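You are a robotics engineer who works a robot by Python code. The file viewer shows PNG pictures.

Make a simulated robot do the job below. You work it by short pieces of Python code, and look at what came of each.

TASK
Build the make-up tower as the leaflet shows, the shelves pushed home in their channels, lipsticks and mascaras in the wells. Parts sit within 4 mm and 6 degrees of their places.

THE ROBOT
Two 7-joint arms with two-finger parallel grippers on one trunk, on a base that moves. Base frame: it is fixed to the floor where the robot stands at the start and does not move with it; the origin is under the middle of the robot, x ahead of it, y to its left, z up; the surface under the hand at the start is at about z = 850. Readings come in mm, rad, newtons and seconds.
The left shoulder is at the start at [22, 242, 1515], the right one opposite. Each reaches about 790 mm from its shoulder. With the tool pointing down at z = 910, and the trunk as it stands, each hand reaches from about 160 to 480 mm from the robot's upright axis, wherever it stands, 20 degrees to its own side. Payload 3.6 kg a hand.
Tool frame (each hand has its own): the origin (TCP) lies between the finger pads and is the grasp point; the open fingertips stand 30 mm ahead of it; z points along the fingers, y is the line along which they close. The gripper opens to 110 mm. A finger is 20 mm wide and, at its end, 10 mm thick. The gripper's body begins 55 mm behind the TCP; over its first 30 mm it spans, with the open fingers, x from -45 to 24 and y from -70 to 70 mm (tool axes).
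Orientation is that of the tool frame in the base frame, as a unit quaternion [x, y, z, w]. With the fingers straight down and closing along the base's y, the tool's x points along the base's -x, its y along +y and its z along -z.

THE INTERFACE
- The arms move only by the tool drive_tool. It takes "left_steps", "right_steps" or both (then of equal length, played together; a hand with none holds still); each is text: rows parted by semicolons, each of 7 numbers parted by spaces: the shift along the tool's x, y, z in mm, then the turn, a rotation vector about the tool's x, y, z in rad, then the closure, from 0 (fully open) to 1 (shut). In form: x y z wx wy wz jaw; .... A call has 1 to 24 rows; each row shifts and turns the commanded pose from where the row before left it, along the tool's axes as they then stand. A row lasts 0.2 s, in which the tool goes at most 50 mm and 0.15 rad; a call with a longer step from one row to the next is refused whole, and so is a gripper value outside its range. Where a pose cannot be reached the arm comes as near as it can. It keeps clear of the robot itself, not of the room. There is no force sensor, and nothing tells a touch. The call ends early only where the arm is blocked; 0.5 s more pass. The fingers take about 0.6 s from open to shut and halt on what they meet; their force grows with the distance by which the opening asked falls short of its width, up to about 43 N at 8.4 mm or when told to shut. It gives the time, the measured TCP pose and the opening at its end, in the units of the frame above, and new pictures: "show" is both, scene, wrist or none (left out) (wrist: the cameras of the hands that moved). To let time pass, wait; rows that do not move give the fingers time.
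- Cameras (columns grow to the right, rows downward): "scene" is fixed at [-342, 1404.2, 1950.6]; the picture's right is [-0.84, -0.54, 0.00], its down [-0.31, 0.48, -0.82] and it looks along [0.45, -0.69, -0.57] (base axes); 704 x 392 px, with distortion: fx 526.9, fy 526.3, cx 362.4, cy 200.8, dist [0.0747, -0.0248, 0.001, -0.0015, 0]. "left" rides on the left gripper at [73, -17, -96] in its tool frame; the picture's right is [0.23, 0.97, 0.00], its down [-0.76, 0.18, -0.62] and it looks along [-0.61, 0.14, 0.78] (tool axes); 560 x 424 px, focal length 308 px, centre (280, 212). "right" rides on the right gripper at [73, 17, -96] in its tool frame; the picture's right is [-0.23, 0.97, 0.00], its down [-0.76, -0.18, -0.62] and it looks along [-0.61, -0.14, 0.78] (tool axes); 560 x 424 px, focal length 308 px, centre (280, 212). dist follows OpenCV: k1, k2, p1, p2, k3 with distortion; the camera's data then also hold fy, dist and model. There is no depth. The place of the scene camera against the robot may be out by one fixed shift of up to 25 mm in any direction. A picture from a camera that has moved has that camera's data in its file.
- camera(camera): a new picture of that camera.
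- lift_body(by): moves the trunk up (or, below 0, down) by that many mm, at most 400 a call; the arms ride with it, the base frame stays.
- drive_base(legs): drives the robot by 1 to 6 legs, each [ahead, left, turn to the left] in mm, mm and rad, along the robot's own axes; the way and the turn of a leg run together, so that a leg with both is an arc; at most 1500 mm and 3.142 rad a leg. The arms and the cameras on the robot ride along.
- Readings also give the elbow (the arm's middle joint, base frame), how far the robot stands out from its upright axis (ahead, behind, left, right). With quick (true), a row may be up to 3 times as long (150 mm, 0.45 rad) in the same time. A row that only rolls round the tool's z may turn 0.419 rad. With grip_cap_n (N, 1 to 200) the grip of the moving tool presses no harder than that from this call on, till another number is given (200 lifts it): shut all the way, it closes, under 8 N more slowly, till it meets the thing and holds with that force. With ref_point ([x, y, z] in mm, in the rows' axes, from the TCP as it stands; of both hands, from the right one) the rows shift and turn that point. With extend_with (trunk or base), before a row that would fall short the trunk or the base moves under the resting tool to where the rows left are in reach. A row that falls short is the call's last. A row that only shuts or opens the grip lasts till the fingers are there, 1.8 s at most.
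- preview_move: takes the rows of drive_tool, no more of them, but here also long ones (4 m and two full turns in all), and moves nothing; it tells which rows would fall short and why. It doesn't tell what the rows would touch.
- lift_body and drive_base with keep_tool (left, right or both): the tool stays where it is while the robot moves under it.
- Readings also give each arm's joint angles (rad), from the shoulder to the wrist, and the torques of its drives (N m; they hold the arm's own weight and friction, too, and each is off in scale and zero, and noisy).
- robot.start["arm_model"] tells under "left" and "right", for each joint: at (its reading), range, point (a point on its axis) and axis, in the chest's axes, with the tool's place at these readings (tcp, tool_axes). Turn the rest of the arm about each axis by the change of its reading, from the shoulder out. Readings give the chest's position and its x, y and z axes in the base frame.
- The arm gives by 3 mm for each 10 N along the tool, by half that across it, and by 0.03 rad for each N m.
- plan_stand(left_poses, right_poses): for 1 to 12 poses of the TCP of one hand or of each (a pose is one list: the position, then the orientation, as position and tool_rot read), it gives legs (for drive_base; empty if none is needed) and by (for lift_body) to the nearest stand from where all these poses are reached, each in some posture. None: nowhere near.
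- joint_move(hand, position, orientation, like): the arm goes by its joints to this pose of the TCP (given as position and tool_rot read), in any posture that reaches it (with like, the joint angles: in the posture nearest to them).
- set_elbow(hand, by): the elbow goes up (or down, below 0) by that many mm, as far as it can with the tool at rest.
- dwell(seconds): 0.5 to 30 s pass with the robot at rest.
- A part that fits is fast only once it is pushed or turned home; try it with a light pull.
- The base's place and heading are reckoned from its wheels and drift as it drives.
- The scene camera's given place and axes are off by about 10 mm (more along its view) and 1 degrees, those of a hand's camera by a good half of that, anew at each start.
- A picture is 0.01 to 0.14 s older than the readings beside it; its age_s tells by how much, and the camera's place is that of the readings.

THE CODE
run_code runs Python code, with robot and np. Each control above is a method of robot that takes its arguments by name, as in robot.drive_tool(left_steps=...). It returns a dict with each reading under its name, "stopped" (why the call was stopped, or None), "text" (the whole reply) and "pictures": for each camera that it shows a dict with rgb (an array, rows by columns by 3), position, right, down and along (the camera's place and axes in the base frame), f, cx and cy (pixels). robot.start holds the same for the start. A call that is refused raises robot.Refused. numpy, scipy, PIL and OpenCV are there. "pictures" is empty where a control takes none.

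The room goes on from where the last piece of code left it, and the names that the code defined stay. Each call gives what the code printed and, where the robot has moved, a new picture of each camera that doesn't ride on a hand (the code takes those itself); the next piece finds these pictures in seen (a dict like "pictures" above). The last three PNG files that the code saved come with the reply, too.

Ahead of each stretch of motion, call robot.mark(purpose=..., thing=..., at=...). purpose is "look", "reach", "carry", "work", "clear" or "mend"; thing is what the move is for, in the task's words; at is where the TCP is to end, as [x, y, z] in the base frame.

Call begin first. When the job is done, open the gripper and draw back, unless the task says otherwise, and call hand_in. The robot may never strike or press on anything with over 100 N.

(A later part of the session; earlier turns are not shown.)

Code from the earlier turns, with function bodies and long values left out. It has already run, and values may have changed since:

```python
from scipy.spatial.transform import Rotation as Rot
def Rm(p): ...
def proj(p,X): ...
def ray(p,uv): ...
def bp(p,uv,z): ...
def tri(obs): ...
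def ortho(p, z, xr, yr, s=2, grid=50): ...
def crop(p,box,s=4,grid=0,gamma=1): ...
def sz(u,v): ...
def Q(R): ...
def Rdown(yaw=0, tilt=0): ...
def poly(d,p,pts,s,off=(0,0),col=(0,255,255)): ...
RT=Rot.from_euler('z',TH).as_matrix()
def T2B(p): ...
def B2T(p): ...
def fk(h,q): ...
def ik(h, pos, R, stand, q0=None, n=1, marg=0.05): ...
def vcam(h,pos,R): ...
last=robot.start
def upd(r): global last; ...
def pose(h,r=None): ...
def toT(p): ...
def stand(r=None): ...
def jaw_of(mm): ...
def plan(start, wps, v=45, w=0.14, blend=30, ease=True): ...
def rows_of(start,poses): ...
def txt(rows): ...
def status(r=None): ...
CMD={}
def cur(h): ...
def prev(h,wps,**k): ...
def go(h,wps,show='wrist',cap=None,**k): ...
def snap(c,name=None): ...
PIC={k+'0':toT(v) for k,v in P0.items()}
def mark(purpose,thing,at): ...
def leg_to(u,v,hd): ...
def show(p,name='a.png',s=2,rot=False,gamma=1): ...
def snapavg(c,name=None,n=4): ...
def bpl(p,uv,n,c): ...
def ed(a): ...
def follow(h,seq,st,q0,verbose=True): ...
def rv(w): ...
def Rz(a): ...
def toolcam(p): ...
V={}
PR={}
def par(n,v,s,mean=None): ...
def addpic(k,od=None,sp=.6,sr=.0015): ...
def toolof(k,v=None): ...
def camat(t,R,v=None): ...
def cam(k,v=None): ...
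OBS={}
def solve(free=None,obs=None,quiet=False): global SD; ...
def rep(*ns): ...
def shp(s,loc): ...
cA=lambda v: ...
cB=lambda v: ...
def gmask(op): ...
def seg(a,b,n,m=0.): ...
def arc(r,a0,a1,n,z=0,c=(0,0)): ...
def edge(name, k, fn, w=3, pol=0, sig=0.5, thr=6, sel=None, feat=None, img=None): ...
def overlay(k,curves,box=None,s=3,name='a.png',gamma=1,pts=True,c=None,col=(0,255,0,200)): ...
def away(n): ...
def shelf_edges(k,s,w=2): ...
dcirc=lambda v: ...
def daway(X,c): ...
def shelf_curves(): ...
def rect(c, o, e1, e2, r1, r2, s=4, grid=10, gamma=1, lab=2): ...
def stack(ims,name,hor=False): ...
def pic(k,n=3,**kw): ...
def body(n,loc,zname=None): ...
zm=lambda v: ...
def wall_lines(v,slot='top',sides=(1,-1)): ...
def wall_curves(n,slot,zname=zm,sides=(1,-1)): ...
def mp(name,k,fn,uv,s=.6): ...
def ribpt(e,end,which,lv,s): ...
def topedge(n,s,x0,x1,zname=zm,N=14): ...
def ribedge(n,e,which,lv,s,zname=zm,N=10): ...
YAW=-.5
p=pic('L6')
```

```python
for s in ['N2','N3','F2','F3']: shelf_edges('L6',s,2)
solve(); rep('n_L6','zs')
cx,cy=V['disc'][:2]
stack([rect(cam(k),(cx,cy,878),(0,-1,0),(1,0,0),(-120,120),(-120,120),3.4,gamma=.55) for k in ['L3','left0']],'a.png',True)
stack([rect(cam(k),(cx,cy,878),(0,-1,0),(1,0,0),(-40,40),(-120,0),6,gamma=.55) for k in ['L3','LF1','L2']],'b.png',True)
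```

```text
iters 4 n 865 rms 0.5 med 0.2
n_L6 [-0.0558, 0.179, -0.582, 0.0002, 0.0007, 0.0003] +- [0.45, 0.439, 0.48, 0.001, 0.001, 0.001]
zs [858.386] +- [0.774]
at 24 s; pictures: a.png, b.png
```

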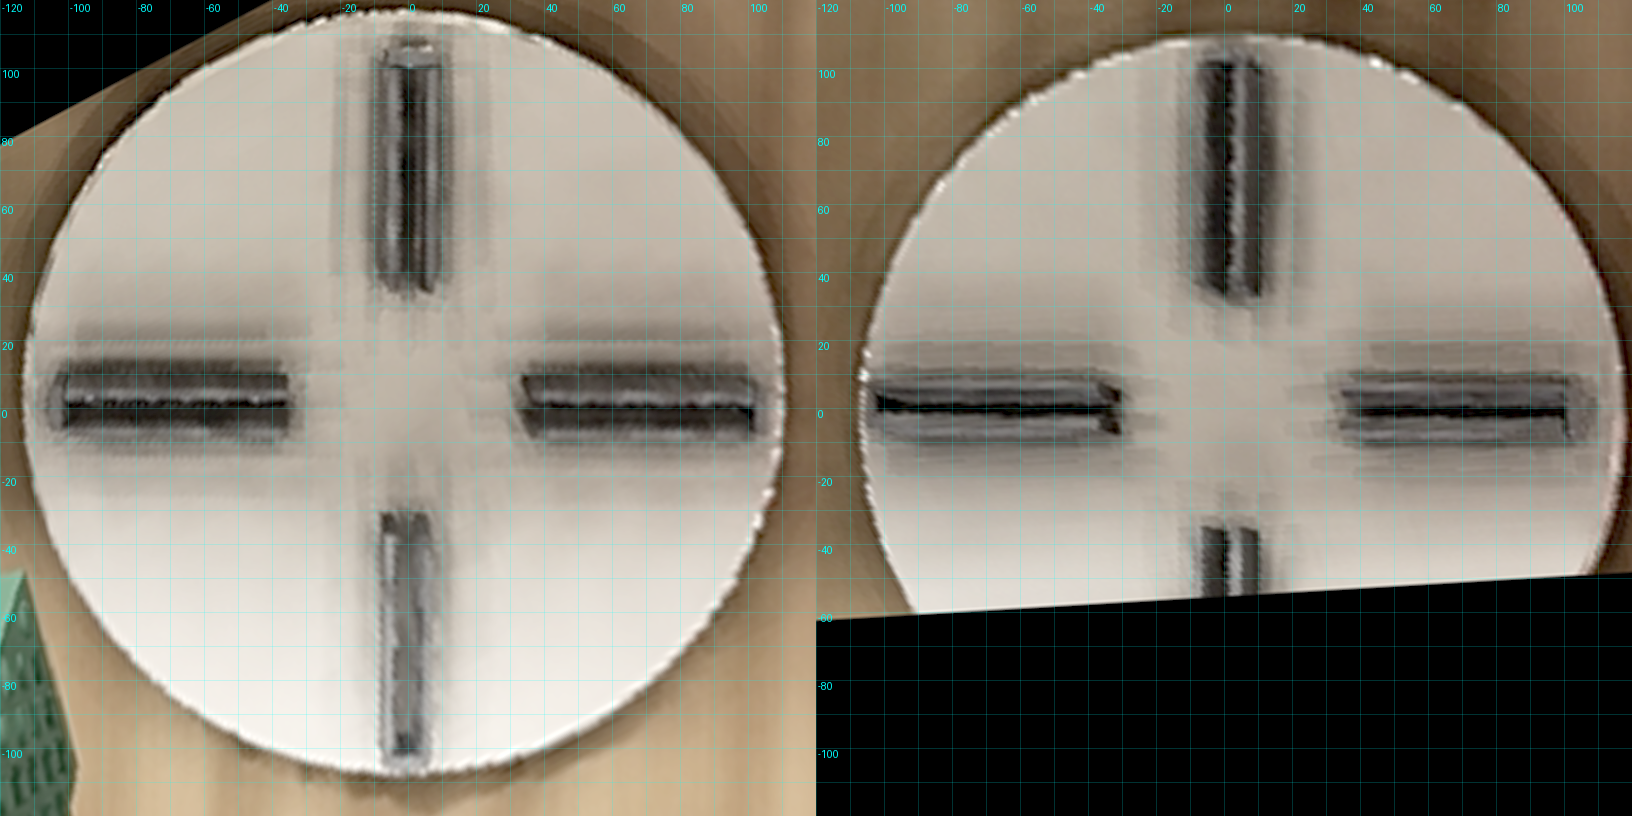

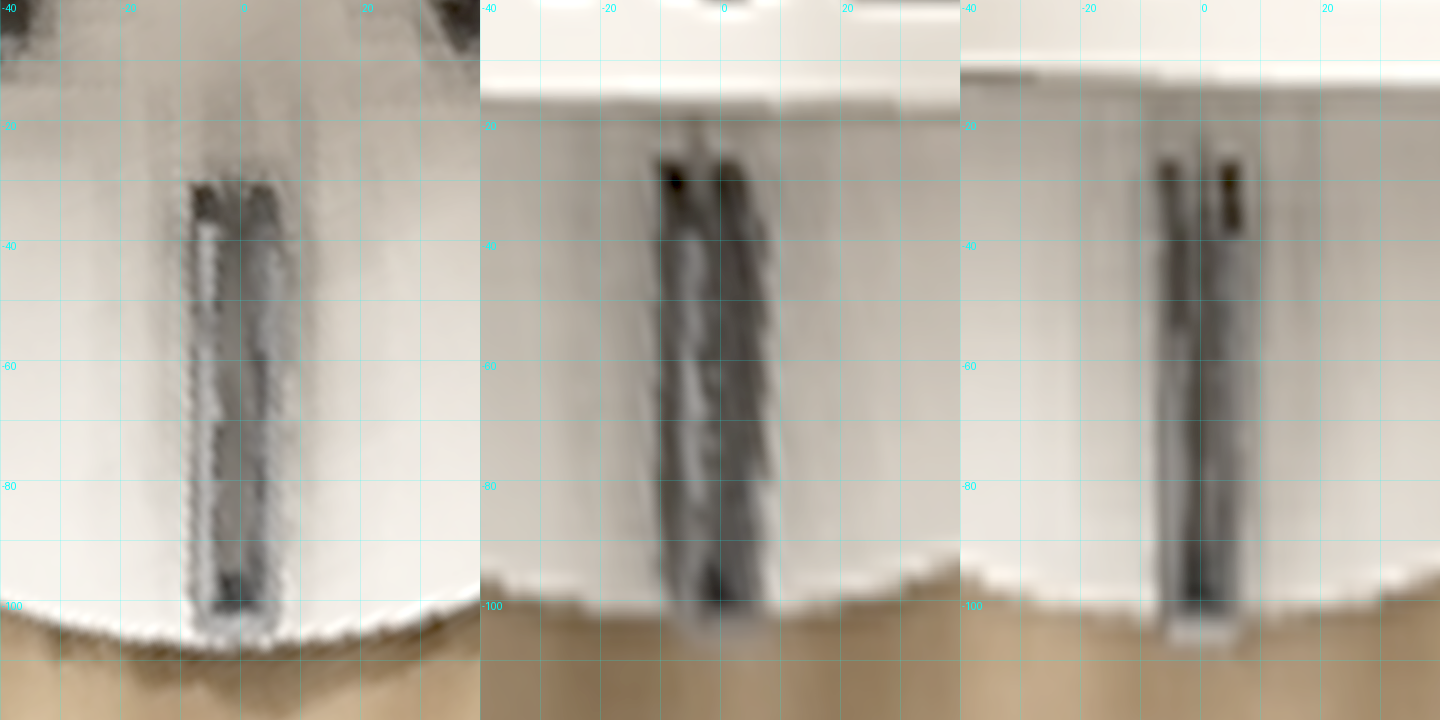

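```python
PIC['L3']['cmd']=(np.array([520,350,1165.]),Rdown(-165)); PIC['L4']['cmd']=(np.array([410,200,1140.]),Rdown(-115))
CHAIN=['L3','L4','L5','L6']
def errs(ks):
    for k in ks:
        t,R=toolof(k); c=PIC[k]['cmd']; print(k,c[0].round(),(t-c[0]).round(2),(1e3*Rot.from_matrix(R@c[1].T).as_rotvec()).round(1))
errs(CHAIN)
cx,cy=V['disc'][:2]
mark('carry','dark wall',(cx,cy+19.6,1038))
wp=[((287,-116.5,1082),None,1,25),((390,-100,1085),None,1),((cx,cy+19.6,1085),Rdown(-90.6),1),((cx,cy+19.6,1066),None,1,20)]
prev('left',wp,blend=25)
r=go('left',wp,show=None,blend=25); status()
p=pic('L7'); show(p,'a.png',3,gamma=.6); errs(['L7'])
```

```text
L3 [ 520.  350. 1165.] [0.51 2.98 0.76] [-1.  -5.8 -1.9]
L4 [ 410.  200. 1140.] [-0.57  0.86  0.3 ] [ 4.6 -0.7  1.1]
L5 [ 289. -117. 1095.] [0.01 0.3  1.34] [-0.2 -3.2 -1.1]
L6 [ 287. -116. 1024.] [-0.51 -0.03  1.59] [ 3.6 -1.   1.2]
17 rows: every row is in reach
left [ 427.5  360.6 1066.8] z [ 0.004  0.001 -1.   ] y [ 1.    -0.003  0.004] open 4.6 q [-0.88  0.48  0.74  1.88  1.35 -1.65 -0.7 ] elbow [ 157.  447. 1326.]
right [  25.9 -234.1 1180.5] z [ 0.  0. -1.] y [0.73  0.683 0.   ] open 110.0 q [ 0.72  0.77 -1.3   2.41  1.67 -2.18  2.26] elbow [-216. -392. 1336.]
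stand [ -23.2   43.7  -46.9 1514.5] stopped None t 27.7
L7 [ 429.  361. 1066.] [-2.02  0.58 -0.25] [ 1.5 -3.5  5.6]
at 28 s; pictures: scene, a.png
```

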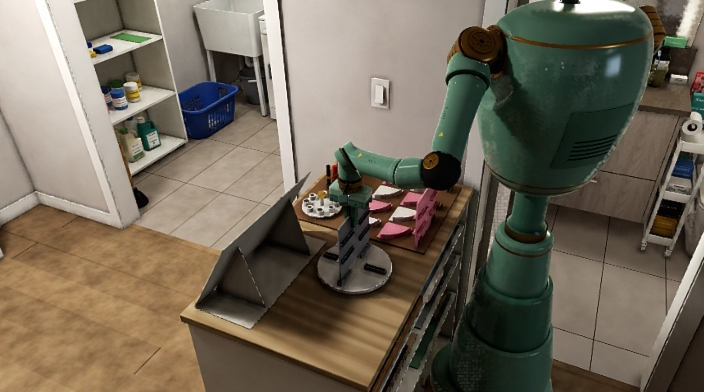

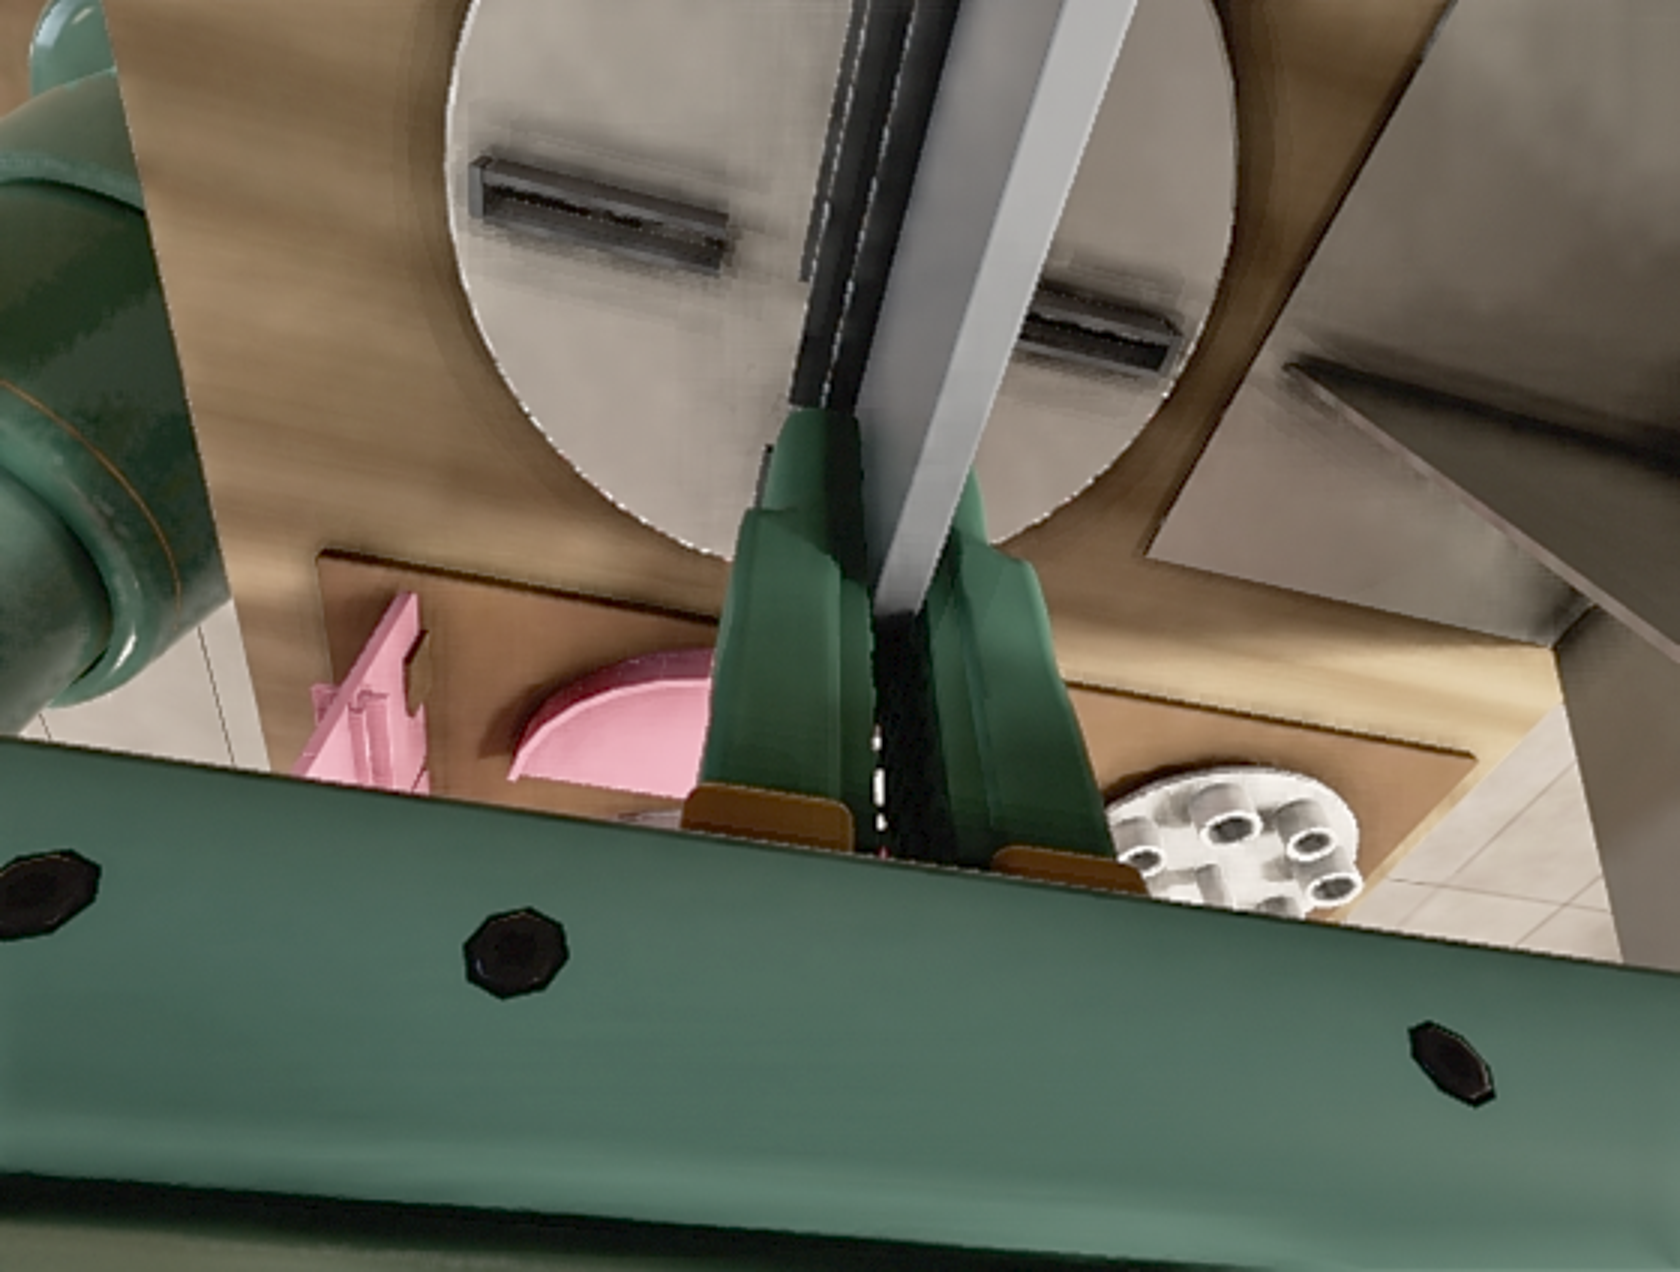

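```python
FL=np.diag([1.,-1,-1])
def held(n,loc,k=None,R0=FL):
    def f(v):
        a=v[n]; X=np.array(loc(v),float).reshape(-1,3)@(rv(a[3:])@R0).T+a[:3]
        if k: t,R=toolof(k,v); X=X@R.T+t
        return X
    return f
par('hd',[-19.6,0,172,0,0,0],[1,1.5,1.3,.01,.005,.01])
# the wall lies between the pads: its mid plane passes through the TCP
def con(name,fn,s): OBS[name]=('tool',lambda v:cam('tool',v)['position']+100*cam('tool',v)['along']+np.array(fn(v),float).reshape(-1,1)/3.075*cam('tool',v)['right'],np.tile([280.,212.],(len(np.atleast_1d(fn(V))),1)),np.tile([1.,0],(len(np.atleast_1d(fn(V))),1)),s)
con('hdc',lambda v:held('hd',lambda v:[20,0,160])(v)[0,1],.3)
par('ch',[12,4.5,7,35,101],[2,1.5,1.5,3,1.5]); V['dyaw'][0]=-.011
def dloc(loc): return lambda v:np.array(loc(v),float).reshape(-1,3)@Rz(v['dyaw'][0]).T+v['disc'][:3]
def rail(q,s,which=1): return dloc(lambda v:seg([42,s*v['ch'][which],v['ch'][0]],[95,s*v['ch'][which],v['ch'][0]],10)@Rz(q*np.pi/2).T)
def ch_curves():
    h,gi,go_,r0,r1=V['ch']; out=[]
    for q in range(4):
        for g in (gi,go_): out.append(dloc(lambda v:np.array([[r0,-g,h],[r1+g-gi,-g,h],[r1+g-gi,g,h],[r0,g,h]])@Rz(q*np.pi/2).T)(V))
    return out
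def held_wall_edges(n,k,w=2):
    for s in (1,-1): edge(n+'t%d'%s,k,held(n,lambda v,s=s:seg([28,s*v['wd'][2]/2,v['wd'][1]],[72,s*v['wd'][2]/2,v['wd'][1]],14),k),w+1,thr=3)
    edge(n+'l0',k,held(n,lambda v:seg(ribpt(1,0,0,0,1)(v)+np.array([2,0,0]),ribpt(1,0,0,0,1)(v)+np.array([50,0,0]),14),k),w)
    edge(n+'l1',k,held(n,lambda v:seg(ribpt(1,0,0,1,1)(v)+np.array([1,0,0]),ribpt(1,0,0,1,1)(v)+np.array([16,0,0]),6),k),w)
mp('hd1','L7',held('hd',ribpt(1,0,0,0,1),'L7'),(266.8,92.7),.6); mp('hd2','L7',held('hd',ribpt(-1,0,0,0,1),'L7'),(255.2,147.8),.8)
for w in (4,2):
    edge('disc','L7',dcirc,w,sel=lambda X,c:daway(X,c)&(abs(X[:,0]-V['disc'][0])>50),sig=.4); held_wall_edges('hd','L7',w-1 if w>2 else 1.5); solve()
rep('ext','hd','disc','n_L7','wd','rib'); errs(['L7'])
overlay('L7',[held('hd',lambda v,l=l:l,'L7')(V) for l in wall_lines(V,'top',(1,))]+ch_curves()+[dcirc(V)],(140,0,420,220),6,'a.png',gamma=.6)
```

```text
iters 4 n 934 rms 0.5 med 0.21
iters 4 n 935 rms 0.51 med 0.21
ext [-9.5197, -2.0144, 9.3324, -0.0073, -0.0064, 0.0] +- [0.332, 0.241, 0.461, 0.001, 0.001, 0.001]
hd [-19.769, -0.065, 171.035, 0.003, 0.001, -0.001] +- [0.601, 0.446, 0.977, 0.002, 0.005, 0.003]
disc [429.888, 341.173, 866.408, 115.162] +- [0.494, 0.411, 0.816, 0.244]
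n_L7 [-0.4733, 0.5695, 0.3838, 0.0009, 0.0005, -0.0001] +- [0.47, 0.445, 0.347, 0.001, 0.001, 0.001]
wd [198.387, 180.353, 4.918] +- [1.211, 0.941, 0.07]
rib [59.4, 9.884, 68.061, 4.162, 60.21, 19.713, 98.327] +- [1.127, 0.265, 1.241, 0.429, 0.769, 0.304, 0.728]
L7 [ 429.  361. 1066.] [-2.49  1.15  0.13] [ 2.4 -3.   5.5]
at 28 s; pictures: a.png
```

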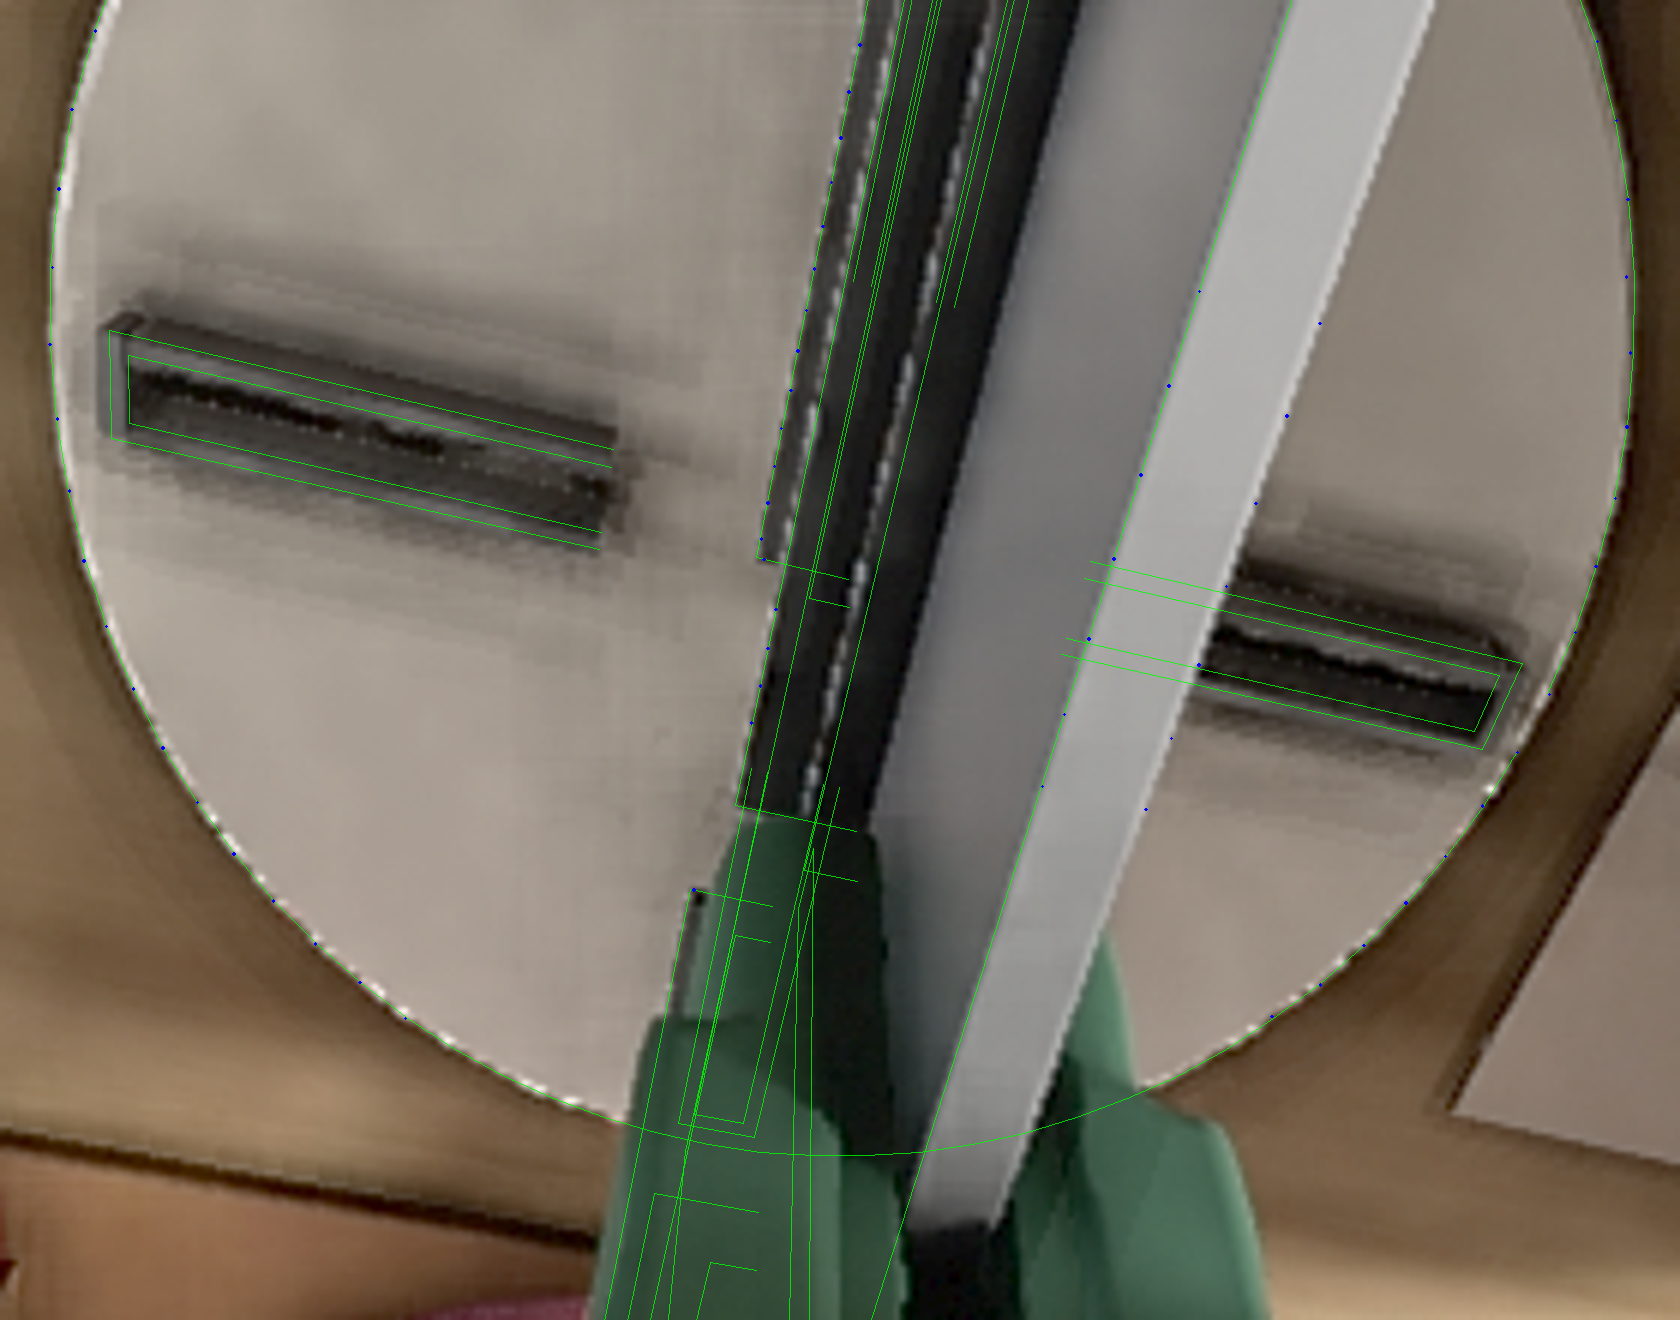

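```python
def partpose(n,k,R0=FL):
    t,R=toolof(k); a=V[n]; return t+R@a[:3], R@rv(a[3:])@R0
def cmd_for(n,k,pt,Rt,R0=FL):
    # commanded tool pose that brings the held part n (seen in picture k) to pt,Rt
    pn,Rn=partpose(n,k,R0); D=Rt@Rn.T; c=PIC[k]['cmd']; return pt+D@(c[0]-pn), D@c[1]
def perr(n,k,pt,Rt,R0=FL):
    pn,Rn=partpose(n,k,R0); print('part off',(pn-pt).round(2),'rot mrad',(1e3*Rot.from_matrix(Rn@Rt.T).as_rotvec()).round(1))
Rdk=Rz(V['dyaw'][0]+np.pi/2); D0=V['disc'][:3].copy(); Z=np.array([0,0,1.])
perr('hd','L7',D0,Rdk)
c,Rc=cmd_for('hd','L7',D0,Rdk); print(c)
mark('carry','dark wall',c)
r=go('left',[(c+16*Z,Rc,1,10),(c+6*Z,Rc,1,5)],show=None,blend=0); status()
p=pic('L8')
def quickfit(k,extra=()):
    for w in (3,1.5):
        edge('disc',k,dcirc,w,sel=lambda X,c:daway(X,c)&(abs(X[:,0]-V['disc'][0])>50),sig=.4); solve(['n_'+k]+list(extra),[o for o in OBS if o.endswith('@'+k)],quiet=True)
quickfit('L8'); rep('n_L8'); errs(['L8']); perr('hd','L8',D0,Rdk)
overlay('L8',[held('hd',lambda v,l=l:l,'L8')(V) for l in wall_lines(V,'top',(1,))]+ch_curves()+[dcirc(V)],(130,0,430,240),5,'a.png',gamma=.6)
print(PIC['L7']['tq'],PIC['L8']['tq'])
```

```text
part off [-2.92  1.49 28.64] rot mrad [ 3.2 -0.4 -4. ]
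[ 432.02414044  359.94134855 1037.29609888]
left [ 431.1  361.4 1043.9] z [ 0.003  0.003 -1.   ] y [ 1.    -0.006  0.003] open 4.6 q [-0.83  0.48  0.69  1.8   1.29 -1.6  -0.75] elbow [ 162.  439. 1322.]
right [  25.7 -233.9 1180.5] z [-0.001 -0.002 -1.   ] y [ 0.732  0.682 -0.002] open 110.0 q [ 0.72  0.77 -1.3   2.41  1.67 -2.18  2.26] elbow [-216. -392. 1336.]
stand [ -23.2   43.7  -46.9 1514.5] stopped None t 28.9
n_L8 [-0.1899, 0.4031, -0.4117, 0.0007, 0.0, -0.0] +- [0.291, 0.315, 0.145, 0.001, 0.001, 0.001]
L8 [ 432.  360. 1043.] [-2.11  1.8   0.12] [ 6.3 -2.5 -0.2]
part off [0.19 1.33 5.91] rot mrad [ 3.9  0.5 -5.8]
[-3.21, 7.29, 5.15, 4.39, -0.06, 0.13, -0.09] [-3.08, 7.67, 5.17, 4.76, -0.04, 0.11, -0.06]
at 29 s; pictures: scene, a.png
```

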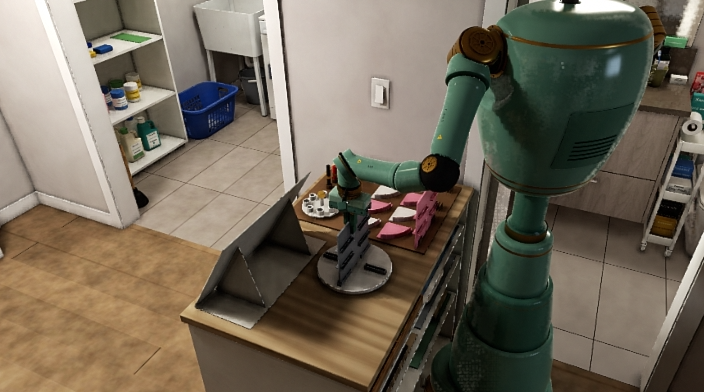

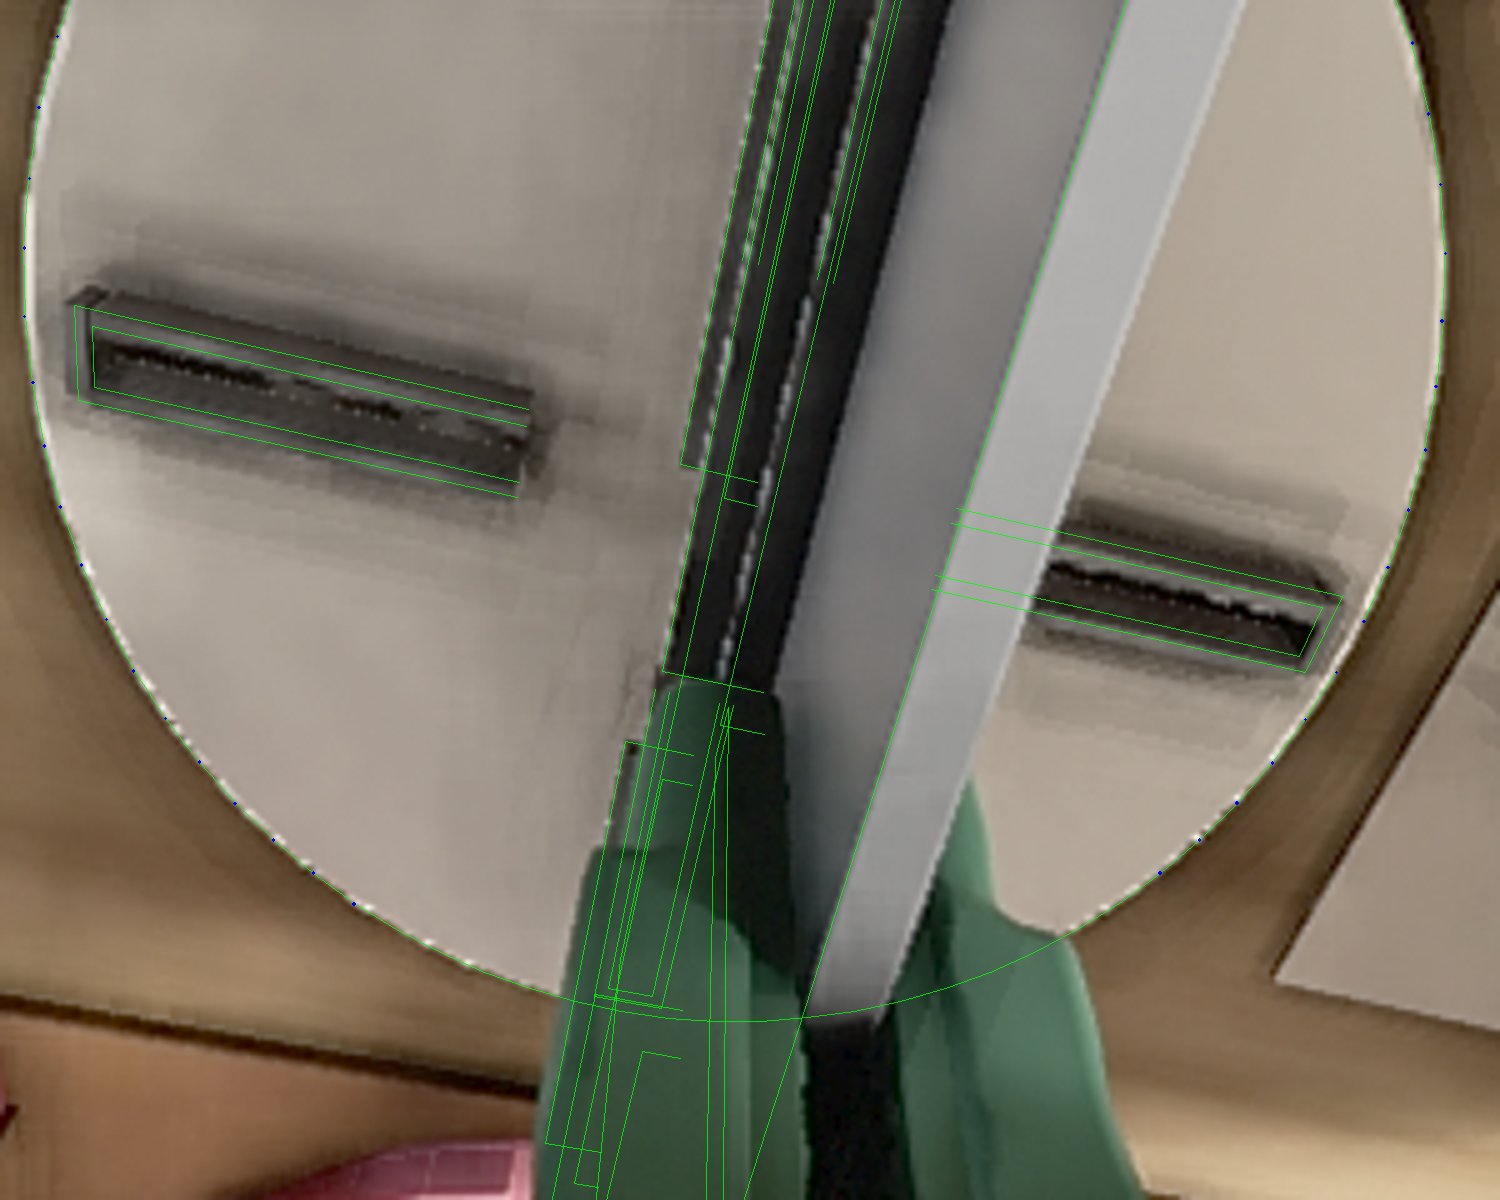

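```python
def jac(h,q,r=None):
    r=r or last; p,R,_=fk(h,q); J=np.zeros((6,7))
    for i in range(7):
        d=np.array(q,float); d[i]+=1e-5; p2,R2,_=fk(h,d); J[:3,i]=(p2-p)/1e-5/1000; J[3:,i]=Rot.from_matrix(R2@R.T).as_rotvec()/1e-5
    Rc=RT.T@np.array(r['chest axes']).T
    return np.r_[Rc@J[:3],Rc@J[3:]]
def force(tq0,h='left'):
    J=jac(h,last[h+'_joint angles']); d=np.array(last[h+'_joint torques'])-tq0
    return np.linalg.lstsq(J[:3].T,d,rcond=None)[0].round(1)   # force the hand puts on things
def brief(tq0=None):
    p,R=pose('left'); c=CMD.get('left',(p,R))
    print('at',p.round(1),'lag',(p-c[0]).round(1),'open',last['left_opening'],'F',None if tq0 is None else force(tq0),last['stopped'])
tq=np.array(PIC['L8']['tq'])
c=c+[0,-.8,0]
mark('work','dark wall',c)
r=go('left',[(c-4.5*Z,Rc,1,5)],show=None,blend=0); brief(tq)
p=pic('L9'); quickfit('L9'); errs(['L9']); perr('hd','L9',D0,Rdk)
overlay('L9',[held('hd',lambda v,l=l:l,'L9')(V) for l in wall_lines(V,'top',(1,))]+ch_curves()+[dcirc(V)],(130,0,430,240),5,'a.png',gamma=.6)
```

```text
at [ 430.   360.  1040.4] lag [-2.1  0.8  7.6] open 4.6 F [  2.4  -2.  -20.4] None
L9 [ 432.  359. 1033.] [-2.13  1.03  6.41] [ 6.5 -2.7 -0.3]
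part off [ 0.19 -0.21  1.7 ] rot mrad [ 4.1  0.4 -5.8]
at 30 s; pictures: scene, a.png
```

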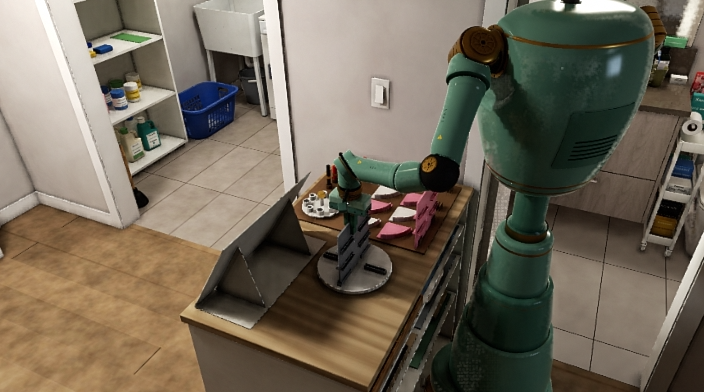

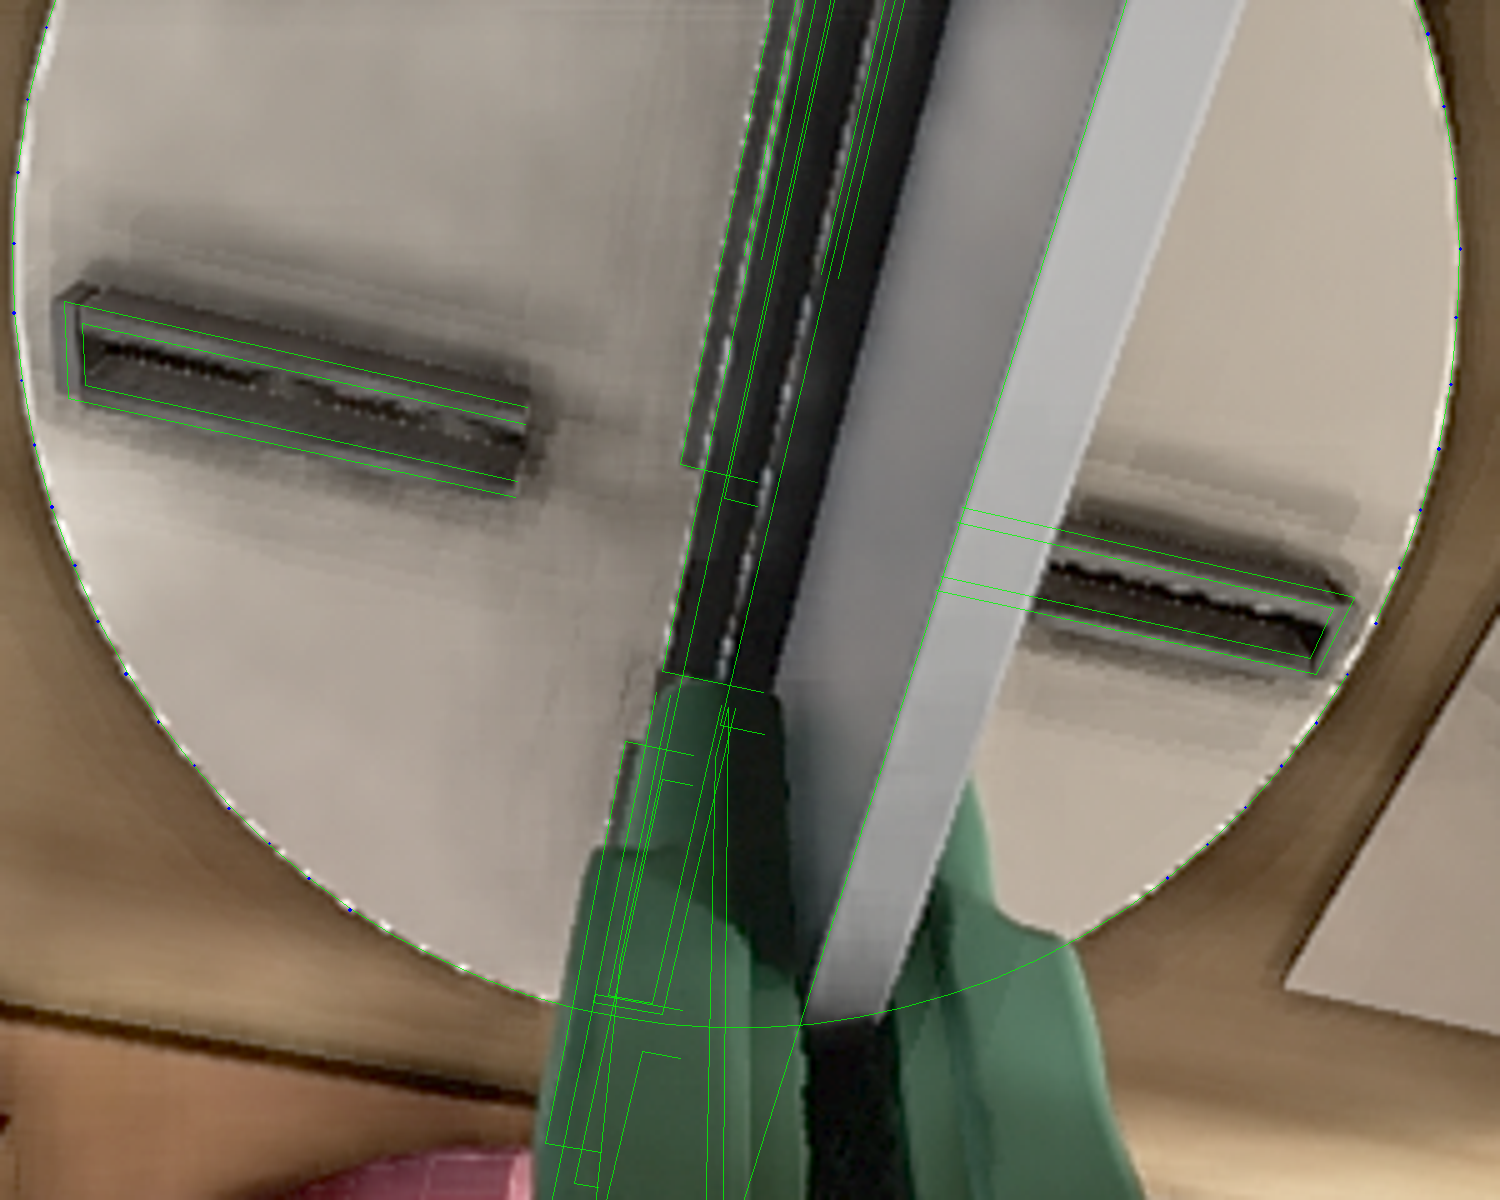

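```python
mark('work','dark wall',c)
r=go('left',[(c-8.5*Z,Rc,1,5)],show=None,blend=0); brief(tq)
p=pic('L10'); quickfit('L10'); perr('hd','L10',D0,Rdk)
r=go('left',[(c+4*Z,Rc,1,7)],show=None,blend=0); brief(tq)
p=pic('L11'); quickfit('L11'); perr('hd','L11',D0,Rdk); errs(['L10','L11']); rep('n_L10','n_L11')
overlay('L11',[held('hd',lambda v,l=l:l,'L11')(V) for l in wall_lines(V,'top',(1,))]+ch_curves()+[dcirc(V)],(130,0,430,240),5,'a.png',gamma=.6)
```

```text
at [ 429.8  360.  1040.4] lag [-2.3  0.8 11.6] open 4.6 F [  1.4  -0.7 -26.3] None
part off [ 0.34 -0.33  1.7 ] rot mrad [ 3.7 -0.4 -6. ]
at [ 431.   360.9 1040.9] lag [-1.   1.8 -0.4] open 4.6 F [-0.  -1.4 -1.2] None
part off [-0.2  -0.32  3.81] rot mrad [-1.3  5.1 -4.9]
L10 [ 432.  359. 1029.] [-2.11  0.98 10.41] [ 6.1 -3.4 -0.4]
L11 [ 432.  359. 1041.] [-1.73  1.83 -0.08] [1.2 2.  0.7]
n_L10 [0.103, 0.4073, -0.9415, 0.0006, -0.0001, 0.0] +- 
n_L11 [-0.626, 0.1996, 0.3065, 0.0003, 0.0005, -0.0001] +- [0.289, 0.313, 0.143, 0.001, 0.001, 0.001]
at 31 s; pictures: scene, a.png
```

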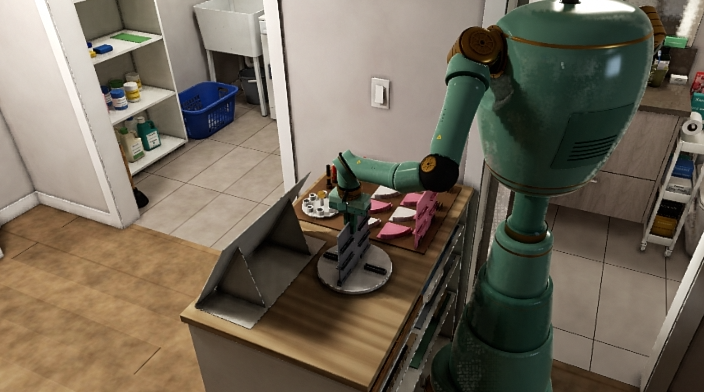

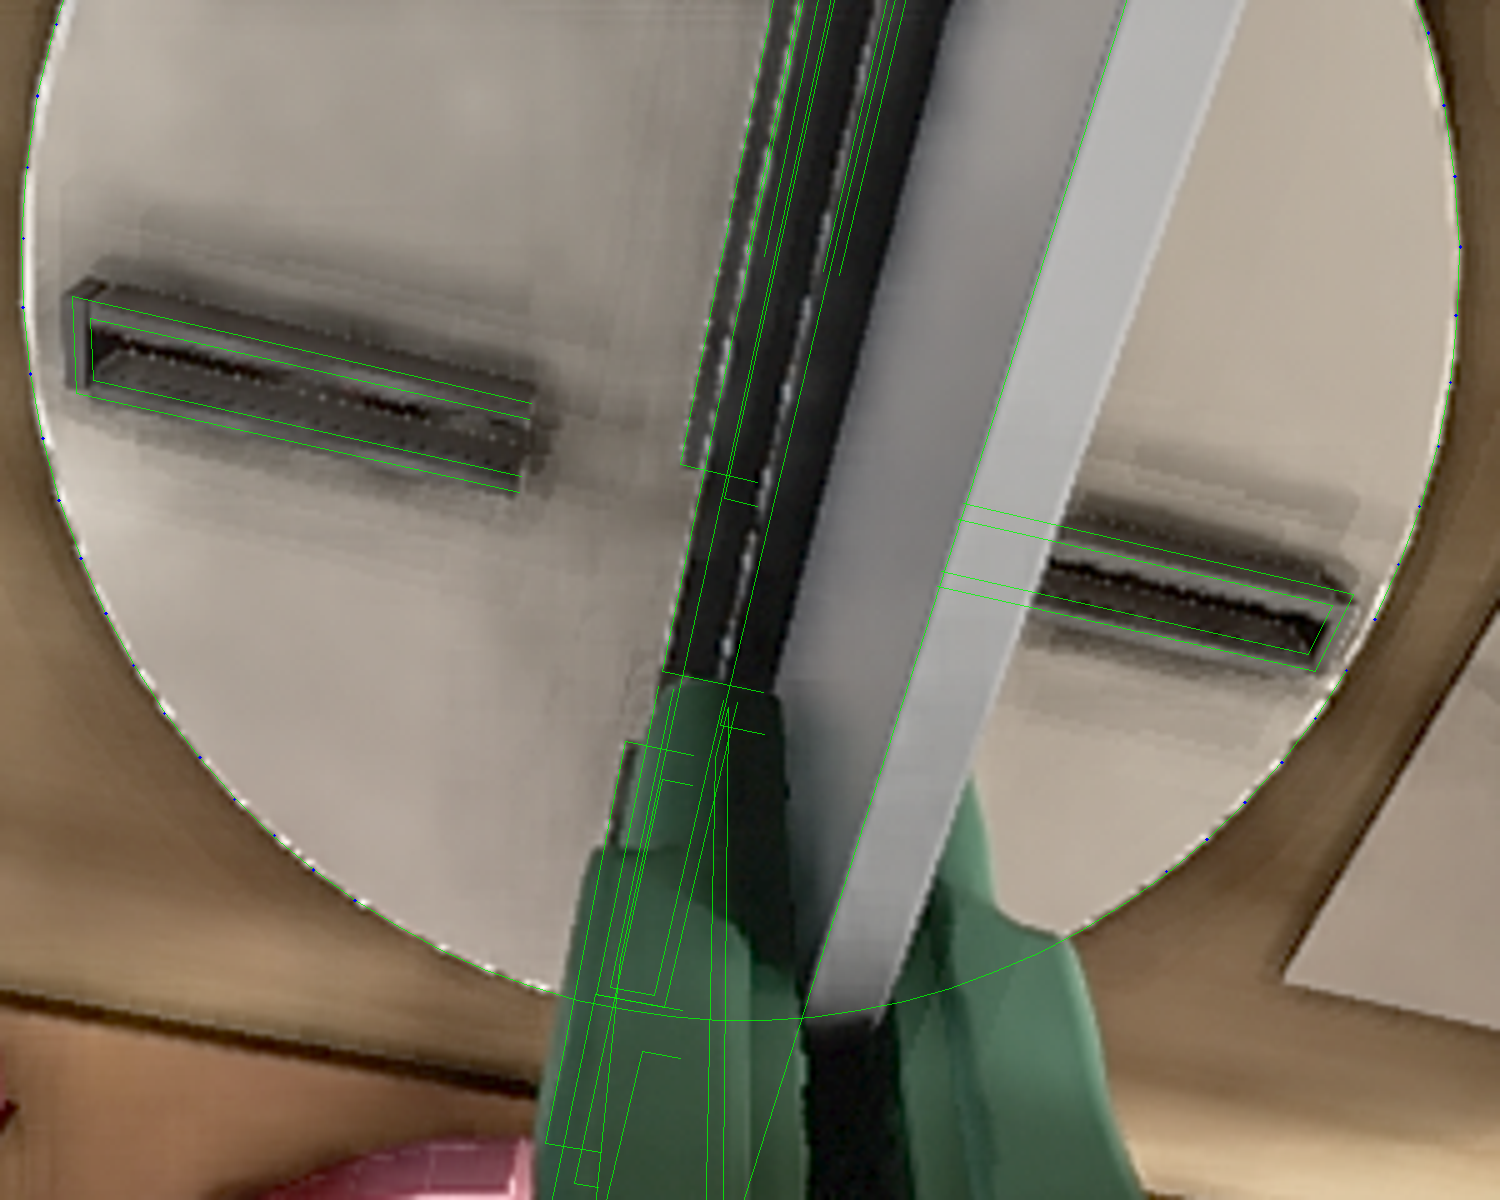

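```python
p=snapavg('left',None,10); PIC['L11']['rgb']=p['rgb']
stack([crop(PIC[k],(138,50,248,105),12,gamma=.5) for k in ['L11','L9']],'a.png')
stack([crop(PIC[k],(325,98,410,145),14,gamma=.5) for k in ['L11','L9']],'b.png')
p=snapavg('scene','S2',8); crop(p,(305,190,405,300),10,gamma=.6).save('c.png')
```

```text
at 31 s; pictures: a.png, b.png, c.png
```

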